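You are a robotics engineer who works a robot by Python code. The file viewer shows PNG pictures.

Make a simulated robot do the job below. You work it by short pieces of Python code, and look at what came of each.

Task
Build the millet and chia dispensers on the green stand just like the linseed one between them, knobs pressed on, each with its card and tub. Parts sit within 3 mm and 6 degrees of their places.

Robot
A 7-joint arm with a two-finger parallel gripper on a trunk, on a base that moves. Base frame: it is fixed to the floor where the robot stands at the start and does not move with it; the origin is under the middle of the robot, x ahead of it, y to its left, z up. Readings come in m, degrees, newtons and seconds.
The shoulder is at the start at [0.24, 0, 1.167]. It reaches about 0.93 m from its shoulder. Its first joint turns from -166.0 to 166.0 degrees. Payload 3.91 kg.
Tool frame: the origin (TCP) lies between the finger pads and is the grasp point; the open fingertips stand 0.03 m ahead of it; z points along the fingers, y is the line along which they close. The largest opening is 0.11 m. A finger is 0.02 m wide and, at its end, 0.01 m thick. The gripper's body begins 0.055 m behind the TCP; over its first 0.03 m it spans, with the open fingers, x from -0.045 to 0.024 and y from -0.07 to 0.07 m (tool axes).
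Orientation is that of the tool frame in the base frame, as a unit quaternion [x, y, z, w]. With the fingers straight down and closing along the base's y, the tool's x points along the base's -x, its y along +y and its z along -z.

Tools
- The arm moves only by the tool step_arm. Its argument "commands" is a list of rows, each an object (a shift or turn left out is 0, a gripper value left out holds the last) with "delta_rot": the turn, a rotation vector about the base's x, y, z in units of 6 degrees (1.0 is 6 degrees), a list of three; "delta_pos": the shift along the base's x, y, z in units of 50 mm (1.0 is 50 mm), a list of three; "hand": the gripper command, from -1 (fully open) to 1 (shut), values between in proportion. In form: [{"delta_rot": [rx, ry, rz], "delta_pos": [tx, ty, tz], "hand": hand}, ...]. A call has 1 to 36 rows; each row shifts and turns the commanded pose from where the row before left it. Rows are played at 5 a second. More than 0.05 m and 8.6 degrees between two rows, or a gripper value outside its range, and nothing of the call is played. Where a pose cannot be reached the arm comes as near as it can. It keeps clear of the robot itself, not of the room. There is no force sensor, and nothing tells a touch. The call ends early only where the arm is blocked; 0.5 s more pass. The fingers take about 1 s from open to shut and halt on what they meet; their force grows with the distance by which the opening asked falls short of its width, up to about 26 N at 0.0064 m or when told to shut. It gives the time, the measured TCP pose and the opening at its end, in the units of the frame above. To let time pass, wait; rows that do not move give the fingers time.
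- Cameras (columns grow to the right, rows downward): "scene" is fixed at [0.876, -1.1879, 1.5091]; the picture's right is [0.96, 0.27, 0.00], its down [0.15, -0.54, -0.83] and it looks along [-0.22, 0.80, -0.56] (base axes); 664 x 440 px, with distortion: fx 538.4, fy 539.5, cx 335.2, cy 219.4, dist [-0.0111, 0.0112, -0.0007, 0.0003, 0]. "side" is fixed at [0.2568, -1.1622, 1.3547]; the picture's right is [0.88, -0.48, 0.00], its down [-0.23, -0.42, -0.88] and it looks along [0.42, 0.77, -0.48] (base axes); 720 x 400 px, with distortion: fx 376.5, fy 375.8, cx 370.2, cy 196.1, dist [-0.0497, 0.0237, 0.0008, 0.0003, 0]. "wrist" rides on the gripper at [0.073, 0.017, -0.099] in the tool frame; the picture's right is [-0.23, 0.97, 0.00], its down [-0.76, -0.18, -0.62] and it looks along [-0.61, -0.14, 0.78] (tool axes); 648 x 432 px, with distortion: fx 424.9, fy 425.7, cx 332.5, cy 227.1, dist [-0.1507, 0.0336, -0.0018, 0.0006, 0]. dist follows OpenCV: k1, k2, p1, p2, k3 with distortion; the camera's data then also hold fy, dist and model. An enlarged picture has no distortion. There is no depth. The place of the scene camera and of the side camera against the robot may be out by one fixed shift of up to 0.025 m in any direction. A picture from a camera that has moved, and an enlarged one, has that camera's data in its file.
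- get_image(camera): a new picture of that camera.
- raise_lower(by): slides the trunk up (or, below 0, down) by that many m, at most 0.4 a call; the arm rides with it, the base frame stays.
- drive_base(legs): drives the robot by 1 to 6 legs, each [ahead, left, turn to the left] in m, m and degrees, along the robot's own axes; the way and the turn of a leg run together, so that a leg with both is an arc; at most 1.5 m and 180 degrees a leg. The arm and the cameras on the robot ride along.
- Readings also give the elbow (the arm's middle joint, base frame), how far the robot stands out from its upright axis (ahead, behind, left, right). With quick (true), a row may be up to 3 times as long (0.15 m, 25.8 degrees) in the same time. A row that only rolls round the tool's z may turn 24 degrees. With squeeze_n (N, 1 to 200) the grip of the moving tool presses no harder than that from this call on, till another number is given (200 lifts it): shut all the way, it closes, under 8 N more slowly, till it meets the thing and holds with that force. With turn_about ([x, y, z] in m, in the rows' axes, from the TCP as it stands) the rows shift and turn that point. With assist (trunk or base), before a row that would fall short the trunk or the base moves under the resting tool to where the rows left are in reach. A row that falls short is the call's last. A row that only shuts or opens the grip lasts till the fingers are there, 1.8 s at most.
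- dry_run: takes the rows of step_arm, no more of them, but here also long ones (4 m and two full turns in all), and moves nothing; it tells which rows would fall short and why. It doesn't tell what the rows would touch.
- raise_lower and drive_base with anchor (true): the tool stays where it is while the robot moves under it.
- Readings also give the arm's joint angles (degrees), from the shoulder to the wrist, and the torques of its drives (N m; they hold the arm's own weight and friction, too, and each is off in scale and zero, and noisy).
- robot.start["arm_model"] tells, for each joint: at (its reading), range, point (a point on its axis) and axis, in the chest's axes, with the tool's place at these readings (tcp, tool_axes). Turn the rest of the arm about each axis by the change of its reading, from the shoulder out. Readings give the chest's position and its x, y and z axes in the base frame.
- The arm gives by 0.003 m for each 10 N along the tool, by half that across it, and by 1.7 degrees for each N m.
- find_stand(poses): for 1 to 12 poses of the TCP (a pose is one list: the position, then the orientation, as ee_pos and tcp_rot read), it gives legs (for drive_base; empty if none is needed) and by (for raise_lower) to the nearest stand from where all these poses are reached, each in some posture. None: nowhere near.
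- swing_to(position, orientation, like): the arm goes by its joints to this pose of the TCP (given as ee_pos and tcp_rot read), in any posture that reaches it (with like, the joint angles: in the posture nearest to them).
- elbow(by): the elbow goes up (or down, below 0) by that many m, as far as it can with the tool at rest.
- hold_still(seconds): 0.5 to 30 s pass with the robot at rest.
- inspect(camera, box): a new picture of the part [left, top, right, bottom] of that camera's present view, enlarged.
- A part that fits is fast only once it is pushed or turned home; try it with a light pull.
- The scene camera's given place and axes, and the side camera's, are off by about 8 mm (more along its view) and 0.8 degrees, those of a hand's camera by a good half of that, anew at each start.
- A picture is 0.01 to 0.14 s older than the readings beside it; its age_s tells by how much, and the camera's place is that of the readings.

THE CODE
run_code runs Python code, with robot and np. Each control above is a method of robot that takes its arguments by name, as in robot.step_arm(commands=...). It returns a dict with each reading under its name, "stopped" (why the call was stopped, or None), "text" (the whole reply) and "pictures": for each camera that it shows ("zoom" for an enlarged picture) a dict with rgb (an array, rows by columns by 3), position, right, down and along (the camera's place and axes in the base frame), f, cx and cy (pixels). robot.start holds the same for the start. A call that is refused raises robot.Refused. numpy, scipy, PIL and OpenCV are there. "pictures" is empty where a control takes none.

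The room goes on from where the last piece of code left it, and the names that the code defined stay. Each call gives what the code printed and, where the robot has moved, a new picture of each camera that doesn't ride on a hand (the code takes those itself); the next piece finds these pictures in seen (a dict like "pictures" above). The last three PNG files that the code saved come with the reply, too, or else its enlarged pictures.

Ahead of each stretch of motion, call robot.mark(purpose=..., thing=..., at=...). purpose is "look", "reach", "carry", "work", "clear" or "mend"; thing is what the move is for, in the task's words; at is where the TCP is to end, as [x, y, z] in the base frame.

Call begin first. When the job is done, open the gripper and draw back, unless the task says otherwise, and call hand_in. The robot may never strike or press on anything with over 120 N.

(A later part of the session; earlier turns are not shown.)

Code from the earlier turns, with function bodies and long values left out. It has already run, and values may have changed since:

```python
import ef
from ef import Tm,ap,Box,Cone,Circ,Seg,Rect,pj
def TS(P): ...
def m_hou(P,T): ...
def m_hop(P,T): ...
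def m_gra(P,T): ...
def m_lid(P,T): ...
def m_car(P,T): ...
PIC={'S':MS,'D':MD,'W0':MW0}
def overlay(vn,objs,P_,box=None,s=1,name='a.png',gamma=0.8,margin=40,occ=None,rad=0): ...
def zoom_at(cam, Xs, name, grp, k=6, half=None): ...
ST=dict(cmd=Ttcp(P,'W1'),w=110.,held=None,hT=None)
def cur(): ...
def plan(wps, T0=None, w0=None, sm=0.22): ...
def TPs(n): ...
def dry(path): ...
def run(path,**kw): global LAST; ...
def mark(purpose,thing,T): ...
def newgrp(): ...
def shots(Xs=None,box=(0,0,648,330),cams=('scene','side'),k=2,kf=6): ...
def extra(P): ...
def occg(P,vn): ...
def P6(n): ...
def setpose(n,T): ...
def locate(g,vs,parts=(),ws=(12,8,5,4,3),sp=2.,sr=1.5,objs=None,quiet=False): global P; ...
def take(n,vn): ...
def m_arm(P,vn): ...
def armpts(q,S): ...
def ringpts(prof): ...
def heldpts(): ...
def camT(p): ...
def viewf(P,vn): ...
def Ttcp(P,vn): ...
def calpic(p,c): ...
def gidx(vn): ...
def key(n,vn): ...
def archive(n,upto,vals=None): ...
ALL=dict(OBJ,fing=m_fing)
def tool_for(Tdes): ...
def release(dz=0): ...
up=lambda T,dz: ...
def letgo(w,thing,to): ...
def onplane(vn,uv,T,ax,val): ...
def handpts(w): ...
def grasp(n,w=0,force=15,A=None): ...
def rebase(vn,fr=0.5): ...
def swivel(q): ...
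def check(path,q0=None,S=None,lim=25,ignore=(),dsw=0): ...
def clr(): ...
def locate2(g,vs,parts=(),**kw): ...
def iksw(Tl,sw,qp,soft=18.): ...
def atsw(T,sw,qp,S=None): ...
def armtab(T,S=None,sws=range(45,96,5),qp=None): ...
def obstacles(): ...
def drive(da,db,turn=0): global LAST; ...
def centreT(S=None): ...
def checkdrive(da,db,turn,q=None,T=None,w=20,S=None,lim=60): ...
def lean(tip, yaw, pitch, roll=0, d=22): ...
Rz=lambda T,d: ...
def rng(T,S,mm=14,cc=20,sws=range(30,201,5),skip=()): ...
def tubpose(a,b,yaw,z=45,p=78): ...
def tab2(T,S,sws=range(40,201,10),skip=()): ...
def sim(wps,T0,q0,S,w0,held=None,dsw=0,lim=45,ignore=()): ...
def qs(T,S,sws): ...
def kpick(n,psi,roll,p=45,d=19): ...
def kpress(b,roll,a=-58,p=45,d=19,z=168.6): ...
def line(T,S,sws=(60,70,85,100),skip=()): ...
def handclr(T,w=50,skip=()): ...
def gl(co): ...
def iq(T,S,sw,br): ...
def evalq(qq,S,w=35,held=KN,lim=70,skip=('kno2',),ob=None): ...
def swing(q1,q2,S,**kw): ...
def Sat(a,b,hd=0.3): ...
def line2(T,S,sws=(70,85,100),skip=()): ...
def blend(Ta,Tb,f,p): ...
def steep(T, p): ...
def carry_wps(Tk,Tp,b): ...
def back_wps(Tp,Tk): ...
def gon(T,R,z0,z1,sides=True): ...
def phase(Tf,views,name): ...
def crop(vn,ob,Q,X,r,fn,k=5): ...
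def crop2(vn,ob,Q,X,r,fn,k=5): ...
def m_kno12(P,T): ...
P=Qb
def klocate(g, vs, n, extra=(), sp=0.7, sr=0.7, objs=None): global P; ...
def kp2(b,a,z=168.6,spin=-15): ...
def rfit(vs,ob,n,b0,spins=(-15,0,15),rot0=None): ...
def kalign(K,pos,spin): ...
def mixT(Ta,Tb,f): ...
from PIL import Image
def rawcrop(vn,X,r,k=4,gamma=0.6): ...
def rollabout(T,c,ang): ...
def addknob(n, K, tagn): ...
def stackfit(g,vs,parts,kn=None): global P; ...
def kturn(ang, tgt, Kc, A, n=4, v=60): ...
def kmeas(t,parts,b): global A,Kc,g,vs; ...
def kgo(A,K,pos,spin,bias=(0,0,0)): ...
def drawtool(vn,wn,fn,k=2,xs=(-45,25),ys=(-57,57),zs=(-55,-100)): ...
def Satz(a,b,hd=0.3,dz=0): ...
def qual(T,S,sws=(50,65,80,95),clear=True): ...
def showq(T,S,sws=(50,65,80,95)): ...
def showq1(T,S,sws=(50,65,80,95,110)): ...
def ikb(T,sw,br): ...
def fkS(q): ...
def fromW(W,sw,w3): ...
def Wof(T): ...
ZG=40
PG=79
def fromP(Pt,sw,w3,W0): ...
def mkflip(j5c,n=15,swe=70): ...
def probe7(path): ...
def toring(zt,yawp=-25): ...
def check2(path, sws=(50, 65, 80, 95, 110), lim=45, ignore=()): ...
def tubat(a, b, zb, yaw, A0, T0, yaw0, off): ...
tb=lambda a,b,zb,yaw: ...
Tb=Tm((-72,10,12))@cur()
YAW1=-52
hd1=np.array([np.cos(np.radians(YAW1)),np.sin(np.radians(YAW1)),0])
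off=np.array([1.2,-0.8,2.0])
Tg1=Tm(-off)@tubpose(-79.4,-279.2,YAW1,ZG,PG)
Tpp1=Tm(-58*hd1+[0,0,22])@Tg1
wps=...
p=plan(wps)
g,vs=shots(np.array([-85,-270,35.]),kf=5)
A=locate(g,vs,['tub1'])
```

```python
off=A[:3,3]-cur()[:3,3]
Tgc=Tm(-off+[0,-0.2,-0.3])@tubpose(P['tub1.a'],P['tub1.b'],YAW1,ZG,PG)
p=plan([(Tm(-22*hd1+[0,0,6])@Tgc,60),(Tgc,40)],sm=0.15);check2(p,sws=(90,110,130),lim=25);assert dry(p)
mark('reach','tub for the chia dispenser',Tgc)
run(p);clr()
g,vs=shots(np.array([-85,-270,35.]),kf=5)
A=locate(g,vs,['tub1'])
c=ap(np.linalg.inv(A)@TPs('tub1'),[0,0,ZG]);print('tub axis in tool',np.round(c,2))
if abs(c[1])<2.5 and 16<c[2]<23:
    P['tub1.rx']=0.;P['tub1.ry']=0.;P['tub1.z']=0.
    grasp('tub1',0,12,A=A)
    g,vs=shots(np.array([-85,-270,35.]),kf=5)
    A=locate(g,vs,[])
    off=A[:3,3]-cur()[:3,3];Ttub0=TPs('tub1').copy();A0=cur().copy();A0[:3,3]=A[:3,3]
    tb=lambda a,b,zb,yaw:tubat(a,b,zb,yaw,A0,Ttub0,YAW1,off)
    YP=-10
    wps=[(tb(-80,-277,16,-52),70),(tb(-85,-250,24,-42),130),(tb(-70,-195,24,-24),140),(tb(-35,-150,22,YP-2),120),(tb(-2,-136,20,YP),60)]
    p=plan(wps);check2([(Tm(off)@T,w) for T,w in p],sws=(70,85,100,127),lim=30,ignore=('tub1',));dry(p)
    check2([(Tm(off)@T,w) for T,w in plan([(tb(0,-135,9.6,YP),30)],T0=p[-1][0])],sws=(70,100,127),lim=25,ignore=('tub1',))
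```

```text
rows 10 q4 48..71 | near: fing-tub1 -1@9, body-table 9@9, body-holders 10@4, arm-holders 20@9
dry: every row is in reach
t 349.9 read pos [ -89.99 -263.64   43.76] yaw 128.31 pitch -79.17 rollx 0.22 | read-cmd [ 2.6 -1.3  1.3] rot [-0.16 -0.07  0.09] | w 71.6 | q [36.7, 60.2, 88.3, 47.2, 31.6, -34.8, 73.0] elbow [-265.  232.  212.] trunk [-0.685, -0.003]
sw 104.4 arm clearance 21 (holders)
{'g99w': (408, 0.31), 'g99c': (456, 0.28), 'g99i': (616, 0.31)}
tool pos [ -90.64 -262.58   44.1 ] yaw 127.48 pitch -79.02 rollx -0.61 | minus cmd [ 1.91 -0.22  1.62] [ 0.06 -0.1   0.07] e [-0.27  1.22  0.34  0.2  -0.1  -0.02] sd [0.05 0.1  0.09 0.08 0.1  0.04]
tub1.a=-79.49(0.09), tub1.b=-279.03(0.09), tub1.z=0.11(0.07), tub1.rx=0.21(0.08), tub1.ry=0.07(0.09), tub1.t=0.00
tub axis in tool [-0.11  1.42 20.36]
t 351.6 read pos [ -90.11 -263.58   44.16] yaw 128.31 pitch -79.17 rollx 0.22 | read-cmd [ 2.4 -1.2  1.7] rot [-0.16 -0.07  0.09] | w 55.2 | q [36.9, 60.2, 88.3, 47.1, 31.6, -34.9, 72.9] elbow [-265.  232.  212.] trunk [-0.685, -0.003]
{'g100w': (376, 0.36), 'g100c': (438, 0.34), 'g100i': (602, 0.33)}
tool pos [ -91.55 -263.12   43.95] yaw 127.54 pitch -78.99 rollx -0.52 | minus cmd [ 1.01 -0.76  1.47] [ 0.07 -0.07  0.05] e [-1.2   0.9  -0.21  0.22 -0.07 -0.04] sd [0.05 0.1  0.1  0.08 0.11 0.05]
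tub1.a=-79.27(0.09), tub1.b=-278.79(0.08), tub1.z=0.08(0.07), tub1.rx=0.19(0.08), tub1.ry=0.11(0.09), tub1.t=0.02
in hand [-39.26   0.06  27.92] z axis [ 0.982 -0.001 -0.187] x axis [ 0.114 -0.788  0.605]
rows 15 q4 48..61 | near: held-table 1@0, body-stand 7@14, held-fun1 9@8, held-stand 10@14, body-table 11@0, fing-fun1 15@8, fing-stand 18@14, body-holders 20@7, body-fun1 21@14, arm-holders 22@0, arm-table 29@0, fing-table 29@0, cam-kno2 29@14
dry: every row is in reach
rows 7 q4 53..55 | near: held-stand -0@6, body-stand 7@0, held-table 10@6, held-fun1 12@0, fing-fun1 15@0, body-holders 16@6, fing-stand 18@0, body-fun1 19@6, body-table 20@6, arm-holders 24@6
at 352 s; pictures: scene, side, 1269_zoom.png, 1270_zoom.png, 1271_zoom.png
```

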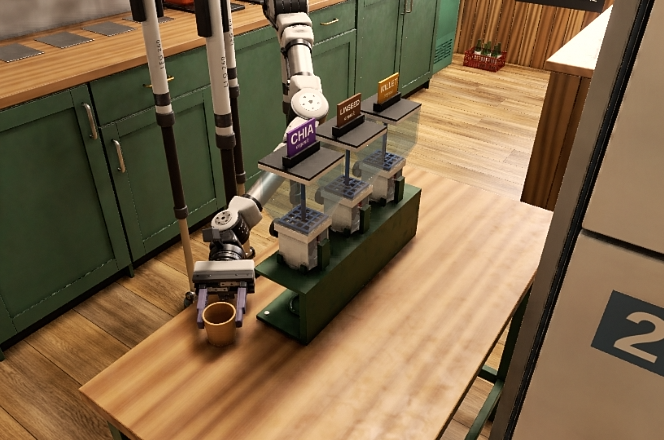

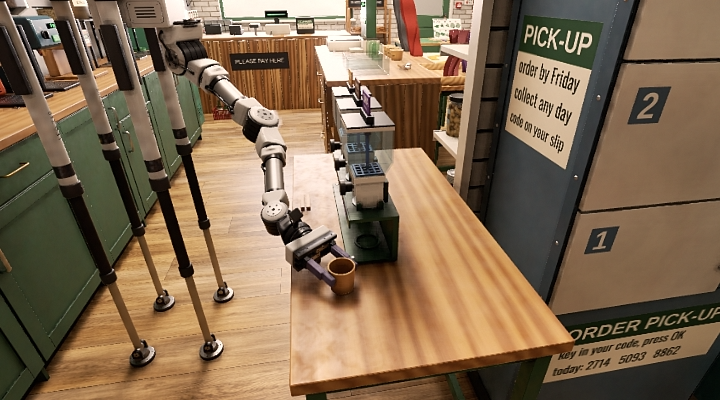

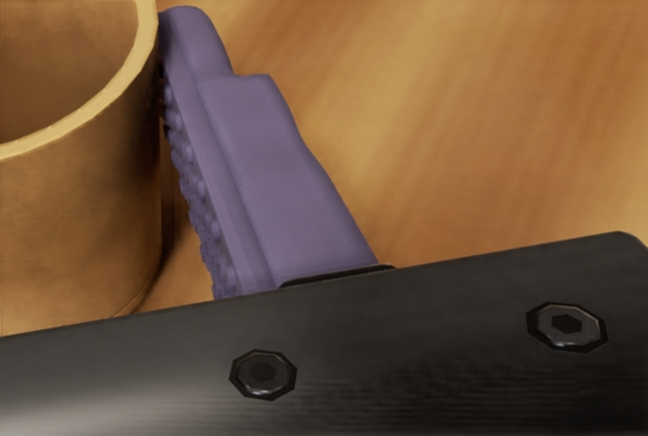

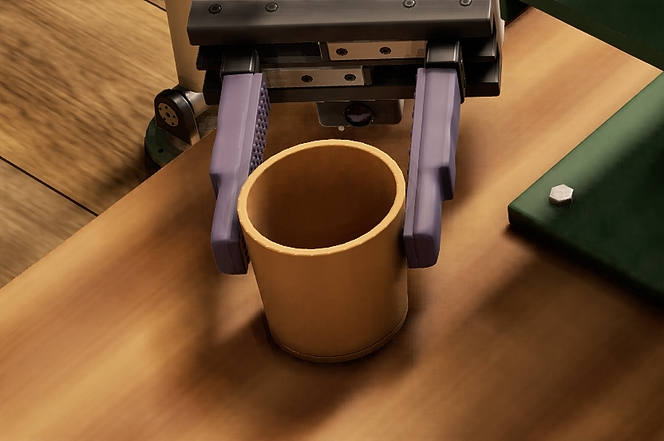

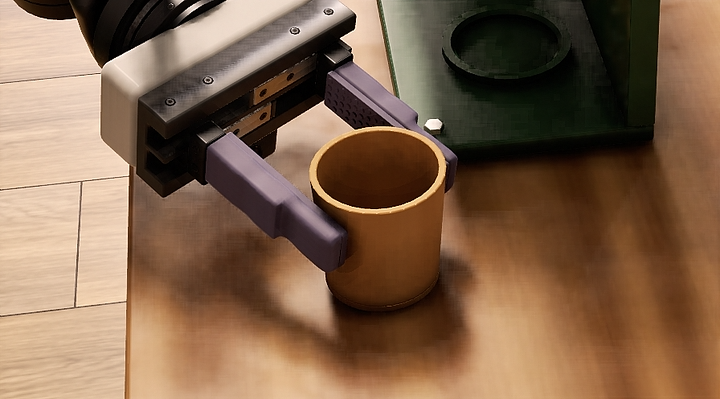

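```python
YP=-6
wps=[(tb(-80,-277,16,-52),70),(tb(-85,-250,24,-41),130),(tb(-70,-195,23,-21),140),(tb(-35,-150,22,YP-2),120),(tb(-2,-136,20,YP),60)]
p=plan(wps);check2([(Tm(off)@T,w) for T,w in p],sws=(70,85,100,127),lim=25,ignore=('tub1',));assert dry(p)
mark('carry','tub for the chia dispenser',tb(0,-135,9.6,YP))
run(p);clr()
g,vs=shots(np.array([-10,-135,45.]),kf=6)
A=locate(g,vs,[])
overlay(vs[0],ALL,P,None,1,'b.png',0.55,occ=occg)
overlay(vs[2],ALL,P,None,2,'a.png',0.55,occ=occg)
```

```text
rows 15 q4 48..59 | near: held-table 1@0, held-fun1 10@8, held-stand 10@14, body-table 11@0, body-stand 11@14, fing-fun1 15@14, fing-stand 18@14, body-holders 19@7, body-fun1 20@14, arm-holders 22@0
dry: every row is in reach
t 354.9 read pos [ -21.1  -132.97   64.36] yaw 173.57 pitch -79.02 rollx -0.17 | read-cmd [1.7 0.2 2. ] rot [ 0.03 -0.02 -0.26] | w 55.1 | q [37.1, 57.8, 79.6, 49.7, 22.5, -78.9, 78.6] elbow [-269.  232.  204.] trunk [-0.685, -0.003]
sw 113.5 arm clearance 34 (holders)
{'g101w': (354, 0.6), 'g101c': (620, 0.47), 'g101i': (854, 0.42)}
tool pos [ -22.19 -134.09   64.55] yaw 173.69 pitch -79.00 rollx -0.02 | minus cmd [ 0.63 -0.9   2.15] [ 0.    0.   -0.29] e [-1.4  -0.71  0.18 -0.02  0.03 -0.03] sd [0.1  0.04 0.04 0.02 0.04 0.05]
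tub1.a=-2.65(0.11), tub1.b=-136.30(0.07), tub1.z=20.95(0.10), tub1.rx=0.33(0.10), tub1.ry=0.05(0.13), tub1.t=45.71
in hand [-39.04   0.05  27.62] z axis [ 0.983  0.003 -0.186] x axis [ 0.117 -0.788  0.604]
at 355 s; pictures: scene, side, b.png, a.png
```

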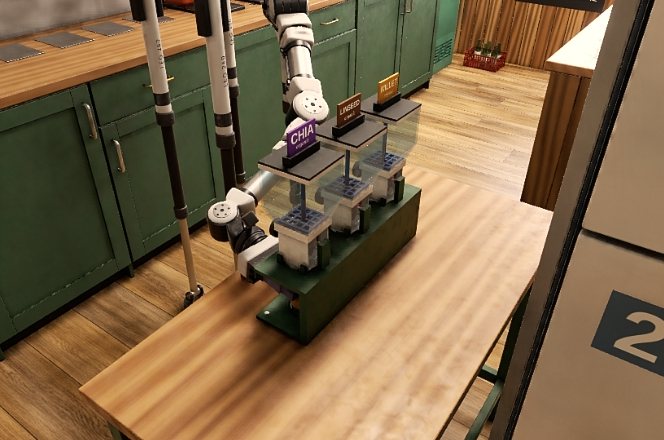

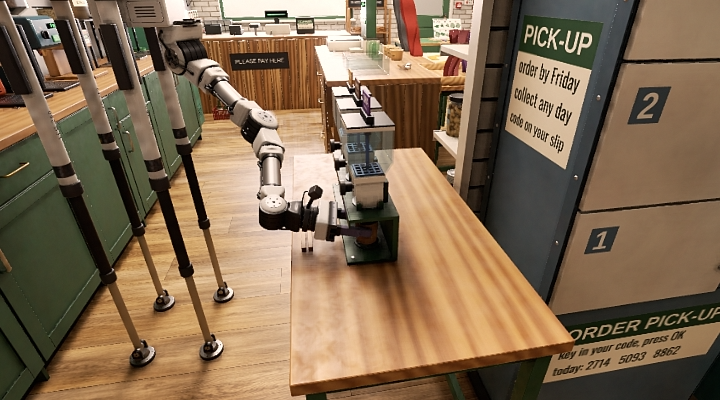

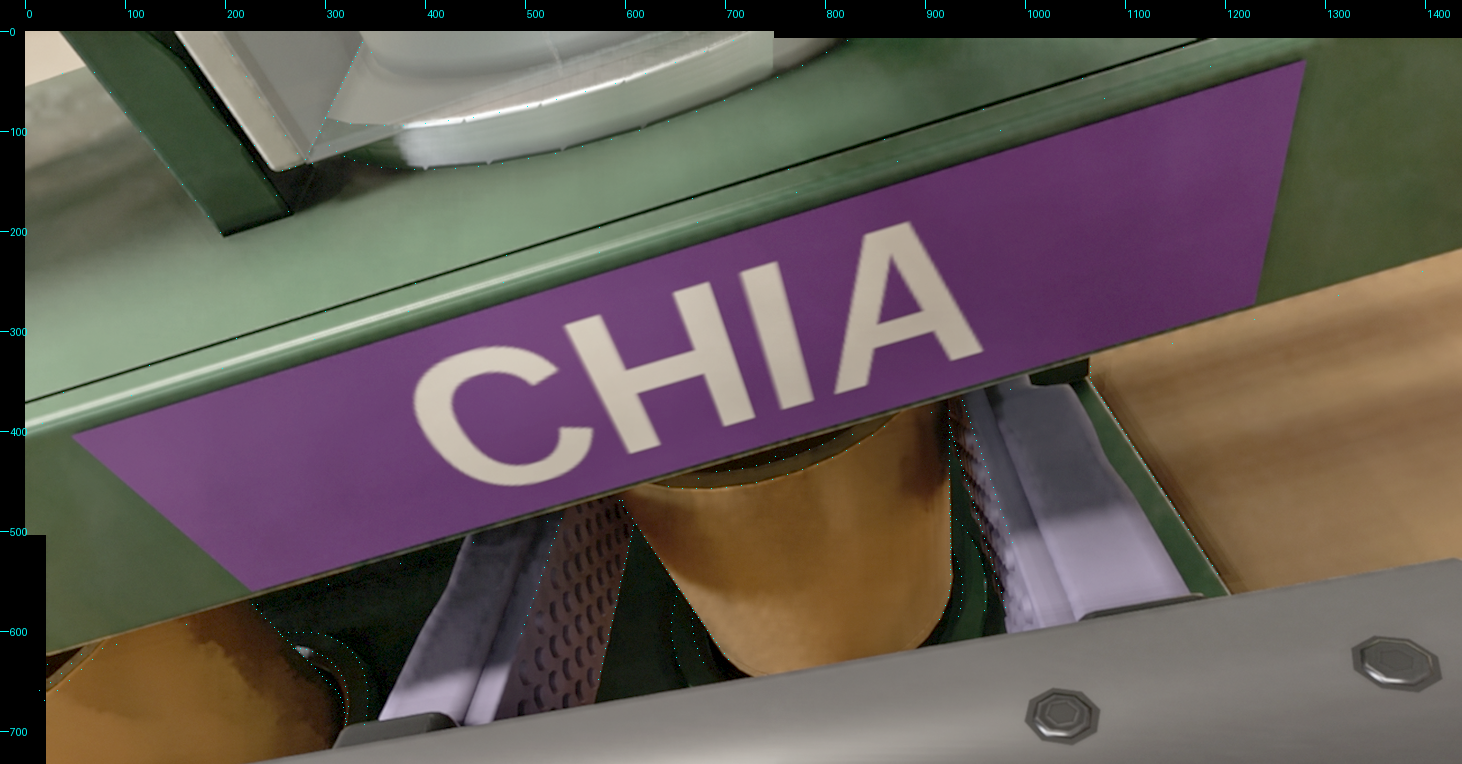

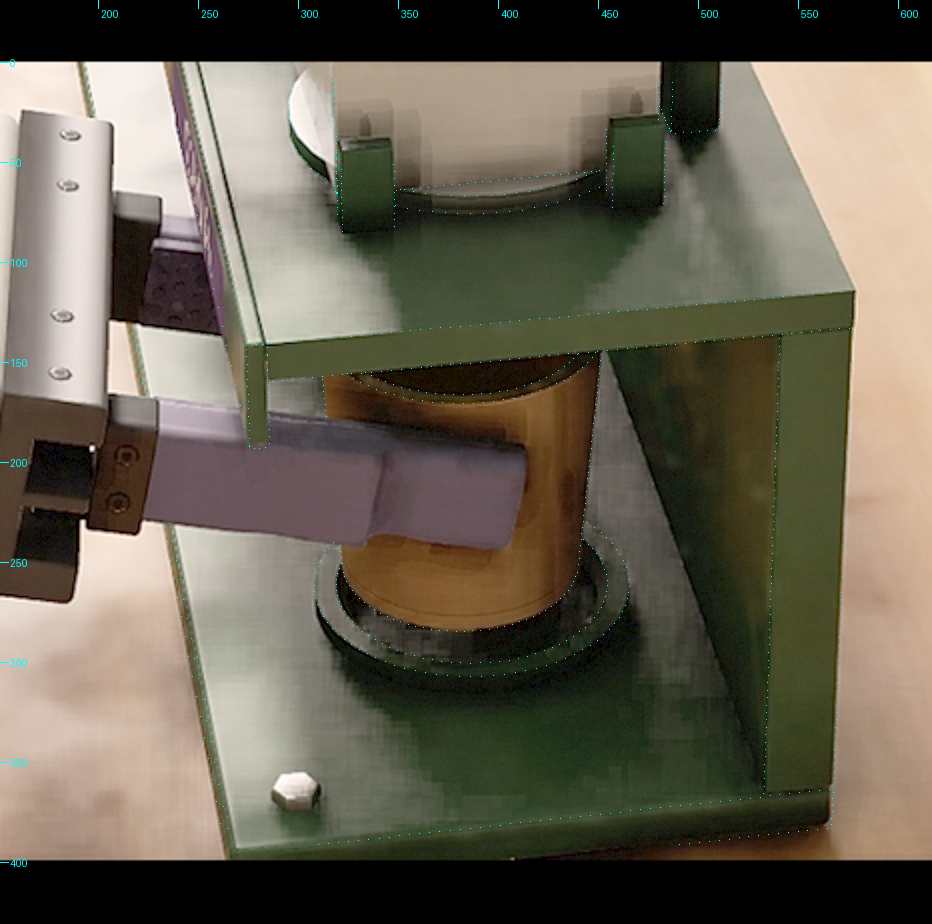

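```python
d=np.array([0.1,-135.0,10.0])-TPs('tub1')[:3,3];T0_=cur()
p=plan([(Tm((d[0],d[1],-3))@T0_,20),(Tm(d+[0,0,-0.7])@T0_,16)],sm=0.12)
mark('carry','tub for the chia dispenser',p[-1][0])
run(p)
g,vs=shots(np.array([-10,-135,45.]),kf=6)
A=locate(g,vs,[])
overlay(vs[2],ALL,P,None,2,'a.png',0.55,occ=occg)
```

```text
t 356.4 read pos [ -19.74 -132.93   52.76] yaw 173.76 pitch -79.19 rollx 0.10 | read-cmd [ 0.3 -1.   2. ] rot [-0.04 -0.19 -0.33] | w 55.1 | q [38.0, 57.4, 79.6, 47.2, 22.9, -77.4, 77.2] elbow [-273.  231.  199.] trunk [-0.685, -0.003]
{'g102w': (368, 0.51), 'g102c': (597, 0.5), 'g102i': (853, 0.42)}
tool pos [ -19.57 -132.88   53.51] yaw 174.72 pitch -79.73 rollx 0.94 | minus cmd [ 0.48 -0.99  2.76] [-0.24 -0.71 -0.21] e [ 0.17 -0.01  0.75 -0.36 -0.42  0.13] sd [0.07 0.13 0.05 0.06 0.05 0.08]
tub1.a=0.48(0.12), tub1.b=-135.37(0.09), tub1.z=9.69(0.12), tub1.rx=-0.29(0.09), tub1.ry=0.21(0.12), tub1.t=45.67
in hand [-39.52   0.18  27.69] z axis [ 0.984 -0.003 -0.18 ] x axis [ 0.109 -0.787  0.608]
at 356 s; pictures: scene, side, a.png
```

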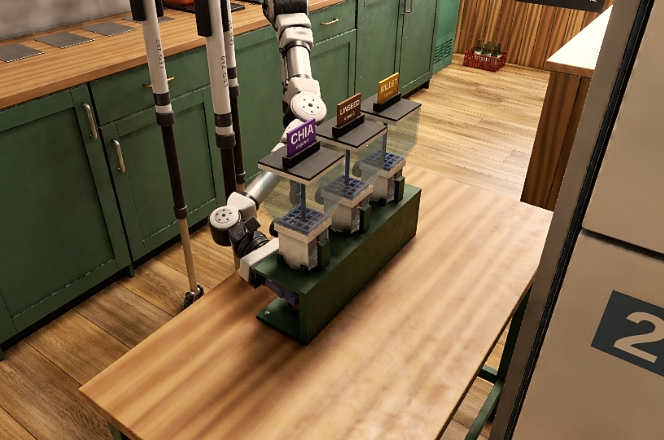

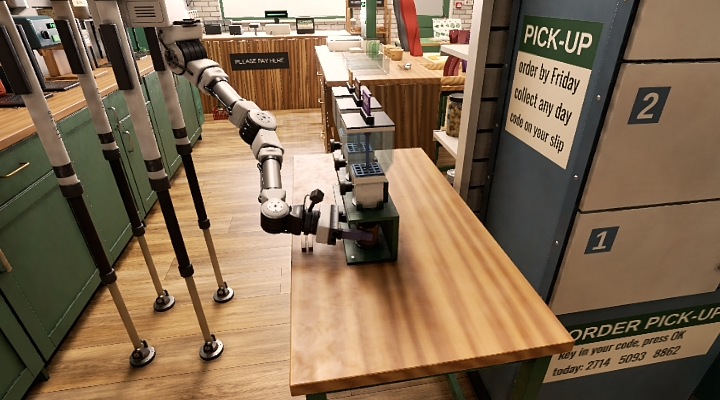

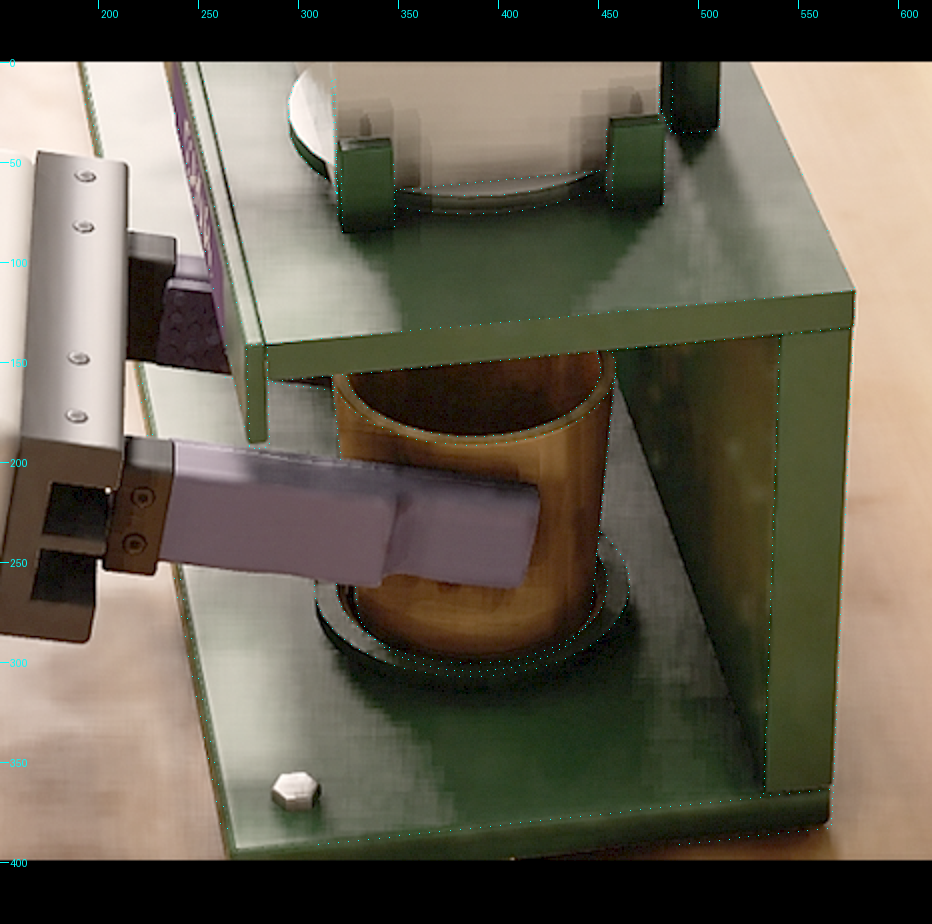

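```python
T0_=cur()
Tend=tubpose(-165,-105,-18,170,PG)
wps=[(Tm((-40,4,5))@T0_,80),(Tm((-82,9,22))@T0_,130),(Tend,200)]
p=plan(wps,w0=70,sm=0.16);h=ST['held'];ST['held']=None
check2(p,sws=(85,100,115,130),lim=25,ignore=('tub1',));ST['held']=h
for sw in(80,100,120): print(np.round(ikb(Tend,sw,1)))
assert dry(p)
letgo(70,'tub for the chia dispenser',Tend)
run(p);clr()
g,vs=shots(np.array([-10,-135,45.]),kf=6)
P['tub1.z']=9.8;P['tub1.rx']=0.;P['tub1.ry']=0.
A=locate(g,vs,['tub1'])
overlay(vs[0],ALL,P,None,1,'b.png',0.55,occ=occg)
overlay(vs[2],ALL,P,None,2,'a.png',0.55,occ=occg)
```

```text
rows 11 q4 48..98 | near: body-holders 11@2, body-table 17@0, body-stand 19@0, arm-holders 21@0, body-fun1 21@0, fing-stand 22@6
[  28.   84.  111.   98.   -9. -105.   66.]
[  24.   70.   99.   98.    8. -105.   81.]
[  24.   55.   86.   98.   25. -100.   96.]
dry: every row is in reach
t 357.3 read pos [ -19.49 -133.05   52.46] yaw 173.38 pitch -79.17 rollx -0.36 | read-cmd [ 0.6 -1.2  1.7] rot [ 0.05 -0.18 -0.26] | w 70.0 | q [38.1, 57.3, 79.7, 47.0, 23.0, -77.4, 77.0] elbow [-273.  231.  199.] trunk [-0.685, -0.003]
t 359.8 read pos [-181.65  -98.92  177.06] yaw 160.48 pitch -78.86 rollx -1.51 | read-cmd [2.  0.  3.2] rot [ 0.32  0.04 -0.04] | w 70.0 | q [23.1, 55.9, 86.5, 98.1, 23.5, -100.9, 95.8] elbow [-233.  297.  191.] trunk [-0.685, -0.003]
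sw 118.9 arm clearance 128 (table)
{'g103w': (2212, 0.56), 'g103c': (643, 0.45), 'g103i': (941, 0.37)}
tool pos [-182.79  -98.82  176.6 ] yaw 160.64 pitch -78.86 rollx -1.45 | minus cmd [0.88 0.12 2.78] [0.31 0.04 0.06] e [-1.04  0.47 -0.46 -0.01  0.    0.1 ] sd [0.05 0.07 0.07 0.01 0.02 0.02]
tub1.a=0.10(0.10), tub1.b=-134.94(0.10), tub1.z=10.14(0.09), tub1.rx=0.10(0.12), tub1.ry=0.10(0.11), tub1.t=45.67
at 360 s; pictures: scene, side, b.png, a.png
```

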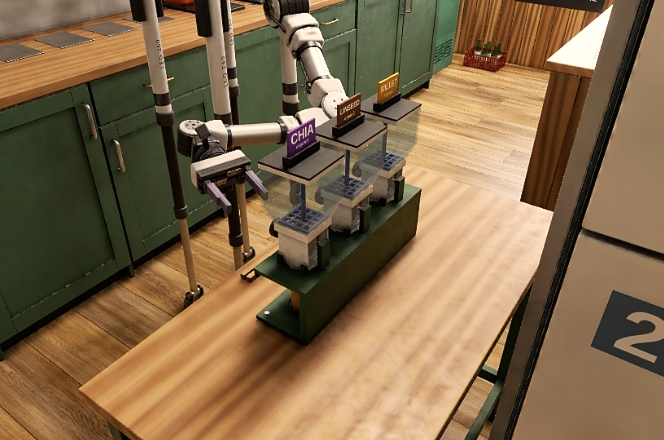

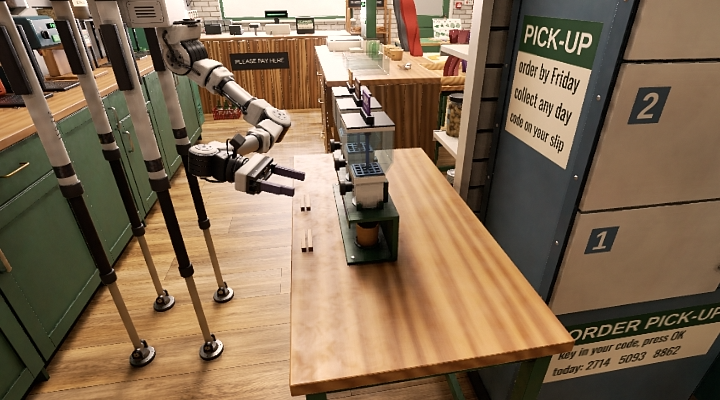

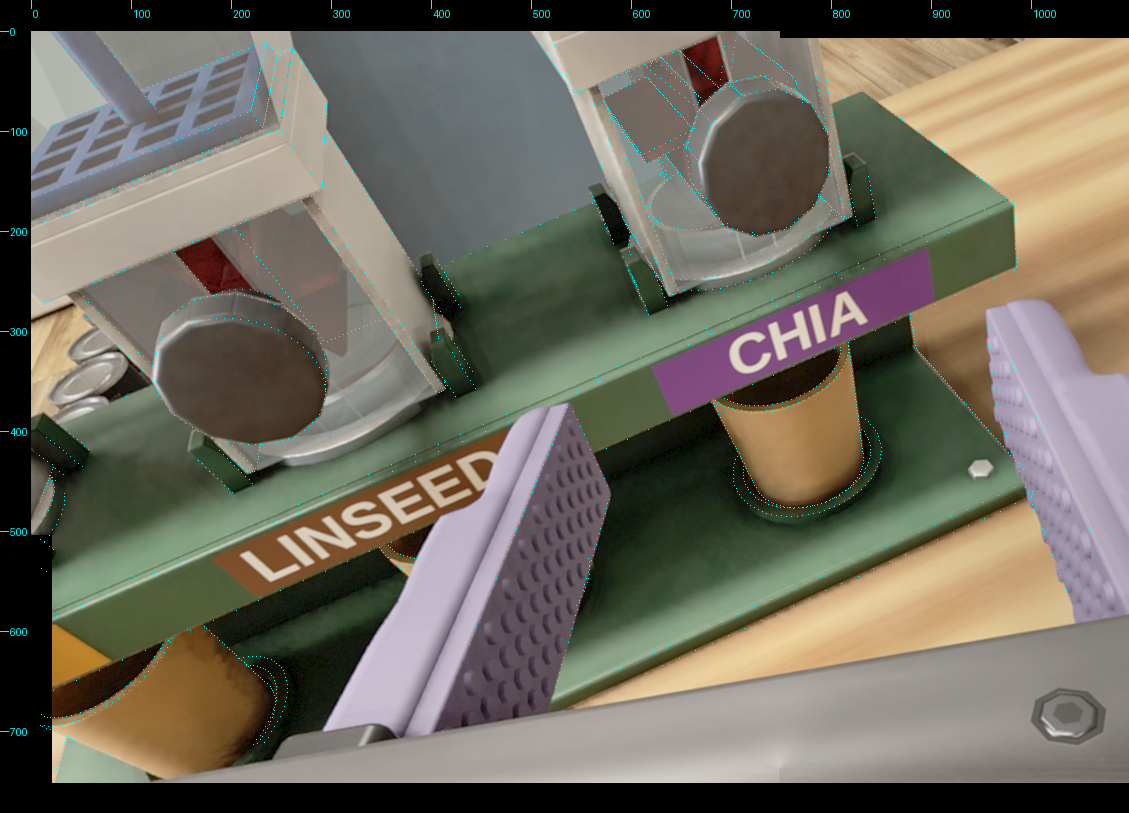

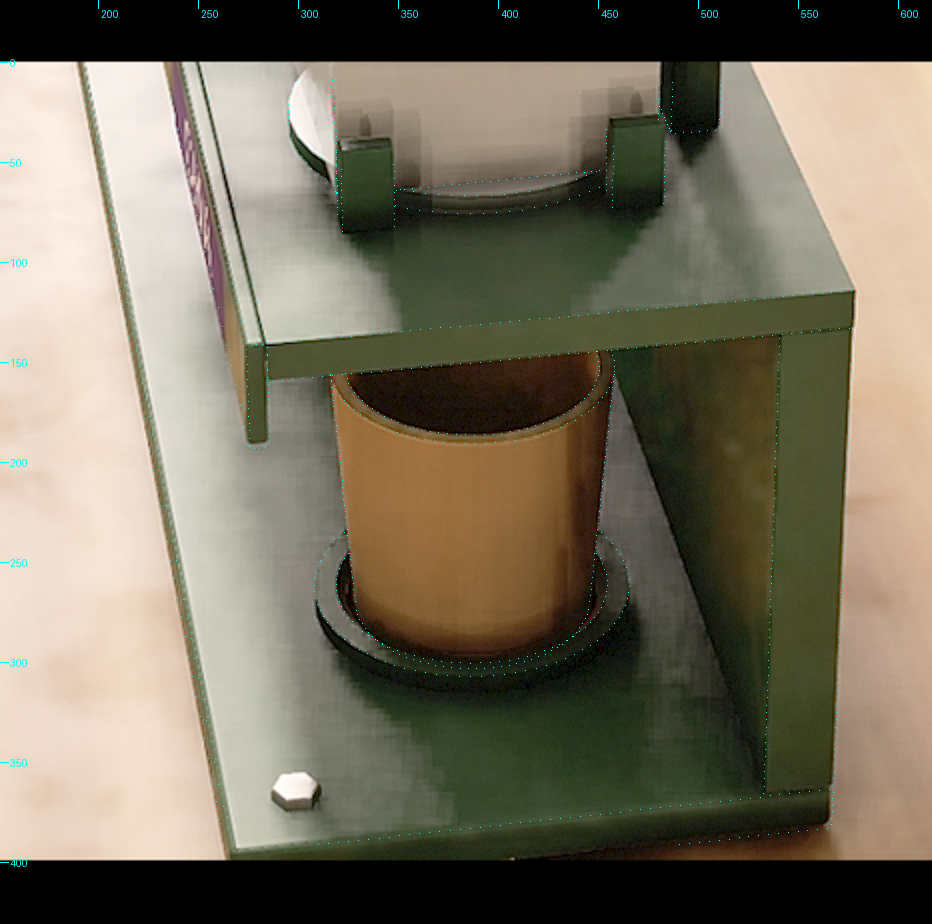

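```python
vv=[vs[0]]
for i,b in enumerate((-135,0,135)):
    for j,z in enumerate((175,320)):
        for c in('scene','side'):
            nm='%s%s%d%d'%(g,c[1],i,j);zoom_at(c,np.array([0,b,z]),nm,g,5);vv.append(nm)
stackfit(g,vv,['fun1','hou1','hop1','gra1','lid1','carC','fun2','hou2','hop2','gra2','lid2','carM'],['kC','kM'])
print({k:round(float(P[k]),2) for k in('Lh','Lo','Lg','Ll','Lc','Lka','Lkz','nZ','pitch')})
# control: let the sample's card and lid float in the same pictures
Q=dict(P);Q.update(ca=0.,cb=0.,cz=0.,la=0.,lb=0.)
o=dict(ALL);o['lin']=lambda Q,v:m_hou(Q,TS(Q)@Tm((0,0,Q['Lh'])))+m_hop(Q,TS(Q)@Tm((0,0,Q['Lo'])))+m_gra(Q,TS(Q)@Tm((0,0,Q['Lg'])))+m_lid(Q,TS(Q)@Tm((Q['la'],Q['lb'],Q['Ll'])))+m_car(Q,TS(Q)@Tm((Q['ca'],Q['cb'],Q['Lc']+Q['cz'])))
Q,sd=ef.fit(Q,['ca','cb','cz','la','lb'],o,viewf,vv,ws=(8,6,4,3,3),ds=1.5,occ=occg,prior={k:(0,2) for k in('ca','cb','cz','la','lb')})
print('sample card, lid offsets',np.round([Q[k] for k in('ca','cb','cz','la','lb')],2))
for n,b,zr in[('hou1',-135,'Lh'),('hop1',-135,'Lo'),('gra1',-135,'Lg'),('lid1',-135,'Ll'),('carC',-135,'Lc'),('hou2',135,'Lh'),('hop2',135,'Lo'),('gra2',135,'Lg'),('lid2',135,'Ll'),('carM',135,'Lc')]:
    e=np.array([P[n+'.a'],P[n+'.b']-b,P[n+'.z']-P[zr]]);print(n,np.round(e,1),'%.1f mm'%np.linalg.norm(e))
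a=zoom_at('scene',np.array([0,0,210.]),g+'all',g,2);b_=zoom_at('side',np.array([0,0,200.]),g+'all2',g,2)
Image.fromarray(PIC[g+'all']['rgb']).resize((1328,880),Image.BICUBIC).save('a.png');Image.fromarray(PIC[g+'all2']['rgb']).resize((1440,800),Image.BICUBIC).save('b.png')
```

```text
{'g103w': (2676, 0.52), 'g103c00': (1908, 0.34), 'g103i00': (2698, 0.33), 'g103c01': (2300, 0.25), 'g103i01': (3756, 0.16), 'g103c10': (3047, 0.27), 'g103i10': (3314, 0.25), 'g103c11': (2841, 0.19), 'g103i11': (3157, 0.14), 'g103c20': (2749, 0.23), 'g103i20': (3565, 0.18), 'g103c21': (1832, 0.18), 'g103i21': (2536, 0.14)}
fun1.a=0.27(0.23), fun1.b=-134.96(0.23), fun1.z=89.91(0.08), fun1.rx=0.24(0.21), fun1.ry=-0.14(0.20), fun1.t=-45.27
hou1.a=-0.51(0.08), hou1.b=-134.61(0.07), hou1.z=129.05(0.12), hou1.rx=0.20(0.11), hou1.ry=0.17(0.12), hou1.t=1.40(0.06)
hop1.a=-0.88(0.03), hop1.b=-134.54(0.05), hop1.z=191.81(0.02), hop1.rx=-0.08(0.02), hop1.ry=0.10(0.01), hop1.t=1.40(0.04)
gra1.a=0.44(0.03), gra1.b=-134.28(0.05), gra1.z=206.78(0.03), gra1.rx=-0.05(0.05), gra1.ry=0.02(0.04), gra1.t=1.31(0.08)
lid1.a=-0.70(0.02), lid1.b=-133.87(0.05), lid1.z=313.65(0.02), lid1.rx=-0.03(0.02), lid1.ry=0.01(0.03), lid1.t=-178.62(0.03)
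carC.a=-0.93(0.08), carC.b=-133.17(0.08), carC.z=325.55(0.03), carC.rx=0.08(0.08), carC.ry=0.00(0.10), carC.t=1.12(0.05)
fun2.a=-0.83(0.24), fun2.b=135.41(0.31), fun2.z=89.28(0.17), fun2.rx=-0.65(0.29), fun2.ry=1.09(0.24), fun2.t=-15.36
hou2.a=-0.19(0.08), hou2.b=135.73(0.21), hou2.z=126.93(0.12), hou2.rx=-1.86(0.25), hou2.ry=-1.31(0.11), hou2.t=-0.30(0.07)
hop2.a=0.12(0.03), hop2.b=134.88(0.09), hop2.z=191.85(0.04), hop2.rx=-0.11(0.03), hop2.ry=0.00(0.02), hop2.t=-0.36(0.05)
gra2.a=0.15(0.04), gra2.b=135.00(0.10), gra2.z=206.86(0.05), gra2.rx=0.04(0.06), gra2.ry=0.03(0.06), gra2.t=89.61(0.09)
lid2.a=-0.15(0.03), lid2.b=135.79(0.09), lid2.z=313.66(0.02), lid2.rx=0.09(0.03), lid2.ry=0.04(0.04), lid2.t=-0.27(0.04)
carM.a=-0.08(0.12), carM.b=134.83(0.15), carM.z=325.54(0.06), carM.rx=0.01(0.14), carM.ry=-0.10(0.15), carM.t=-0.33(0.07)
kC [ -36.3  -136.06  168.48   54.08    0.48    0.76] [0.06 0.11 0.08 0.29 0.2  0.23]
kM [-36.12 134.16 168.68  53.65  -0.26  -2.15] [0.04 0.12 0.08 0.36 0.18 0.19]
{'Lh': 129.04, 'Lo': 192.41, 'Lg': 207.49, 'Ll': 314.43, 'Lc': 326.5, 'Lka': -63.62, 'Lkz': 169.17, 'nZ': 27.52, 'pitch': 135.0}
{'g103w': (2533, 0.51), 'g103c00': (1847, 0.34), 'g103i00': (2576, 0.33), 'g103c01': (2249, 0.21), 'g103i01': (3711, 0.16), 'g103c10': (2953, 0.27), 'g103i10': (3194, 0.25), 'g103c11': (2839, 0.18), 'g103i11': (3157, 0.14), 'g103c20': (2676, 0.2), 'g103i20': (3444, 0.18), 'g103c21': (1833, 0.2), 'g103i21': (2535, 0.14)}
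sample card, lid offsets [-0.03 -0.09  0.05 -0.04  0.13]
hou1 [-0.5  0.4  0. ] 0.6 mm
hop1 [-0.9  0.5 -0.6] 1.2 mm
gra1 [ 0.4  0.7 -0.7] 1.1 mm
lid1 [-0.7  1.1 -0.8] 1.5 mm
carC [-0.9  1.8 -1. ] 2.3 mm
hou2 [-0.2  0.7 -2.1] 2.2 mm
hop2 [ 0.1 -0.1 -0.6] 0.6 mm
gra2 [ 0.1 -0.  -0.6] 0.7 mm
lid2 [-0.2  0.8 -0.8] 1.1 mm
carM [-0.1 -0.2 -1. ] 1.0 mm
at 360 s; pictures: a.png, b.png
```

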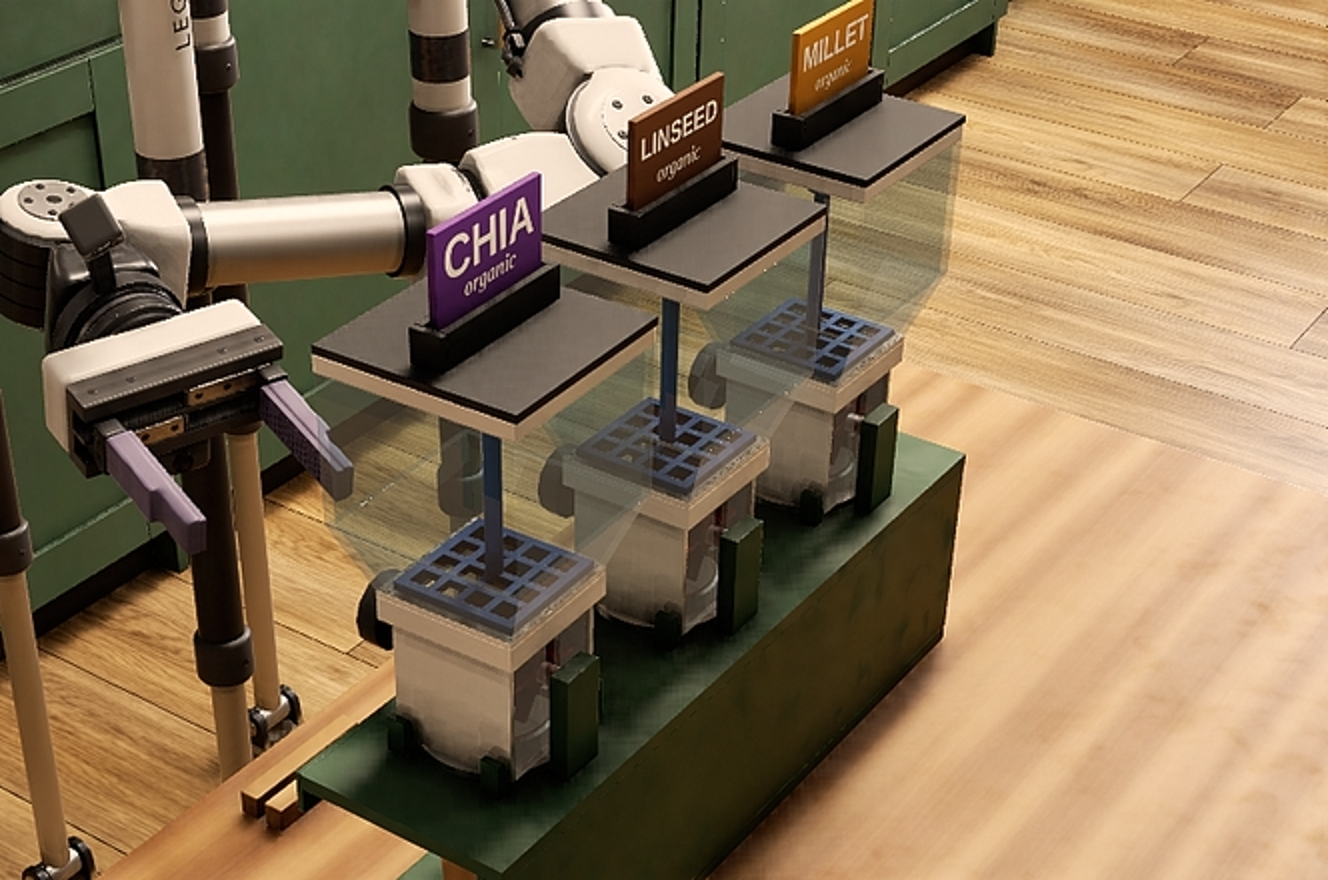

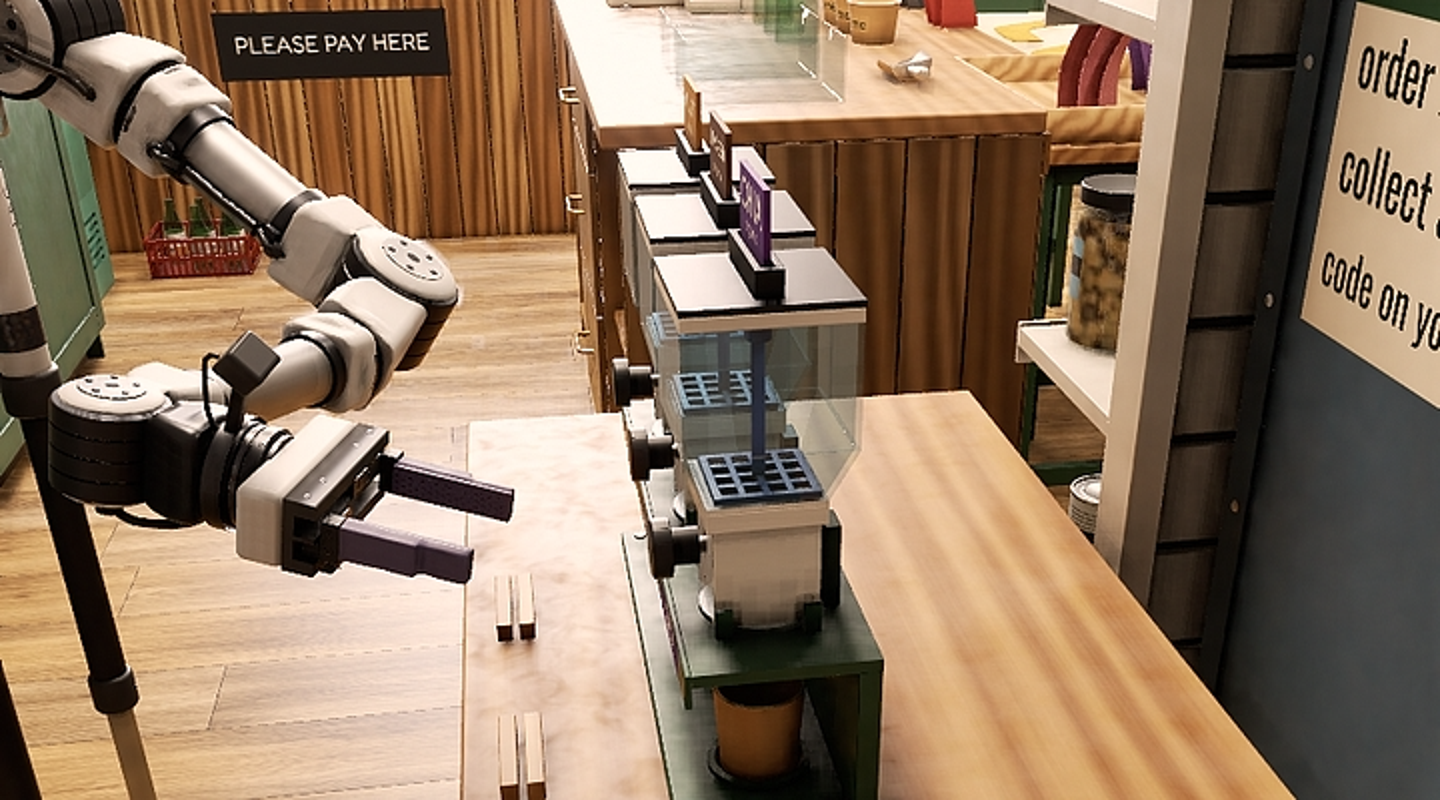

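Request:
hand_in()

```text
Handed in.
```

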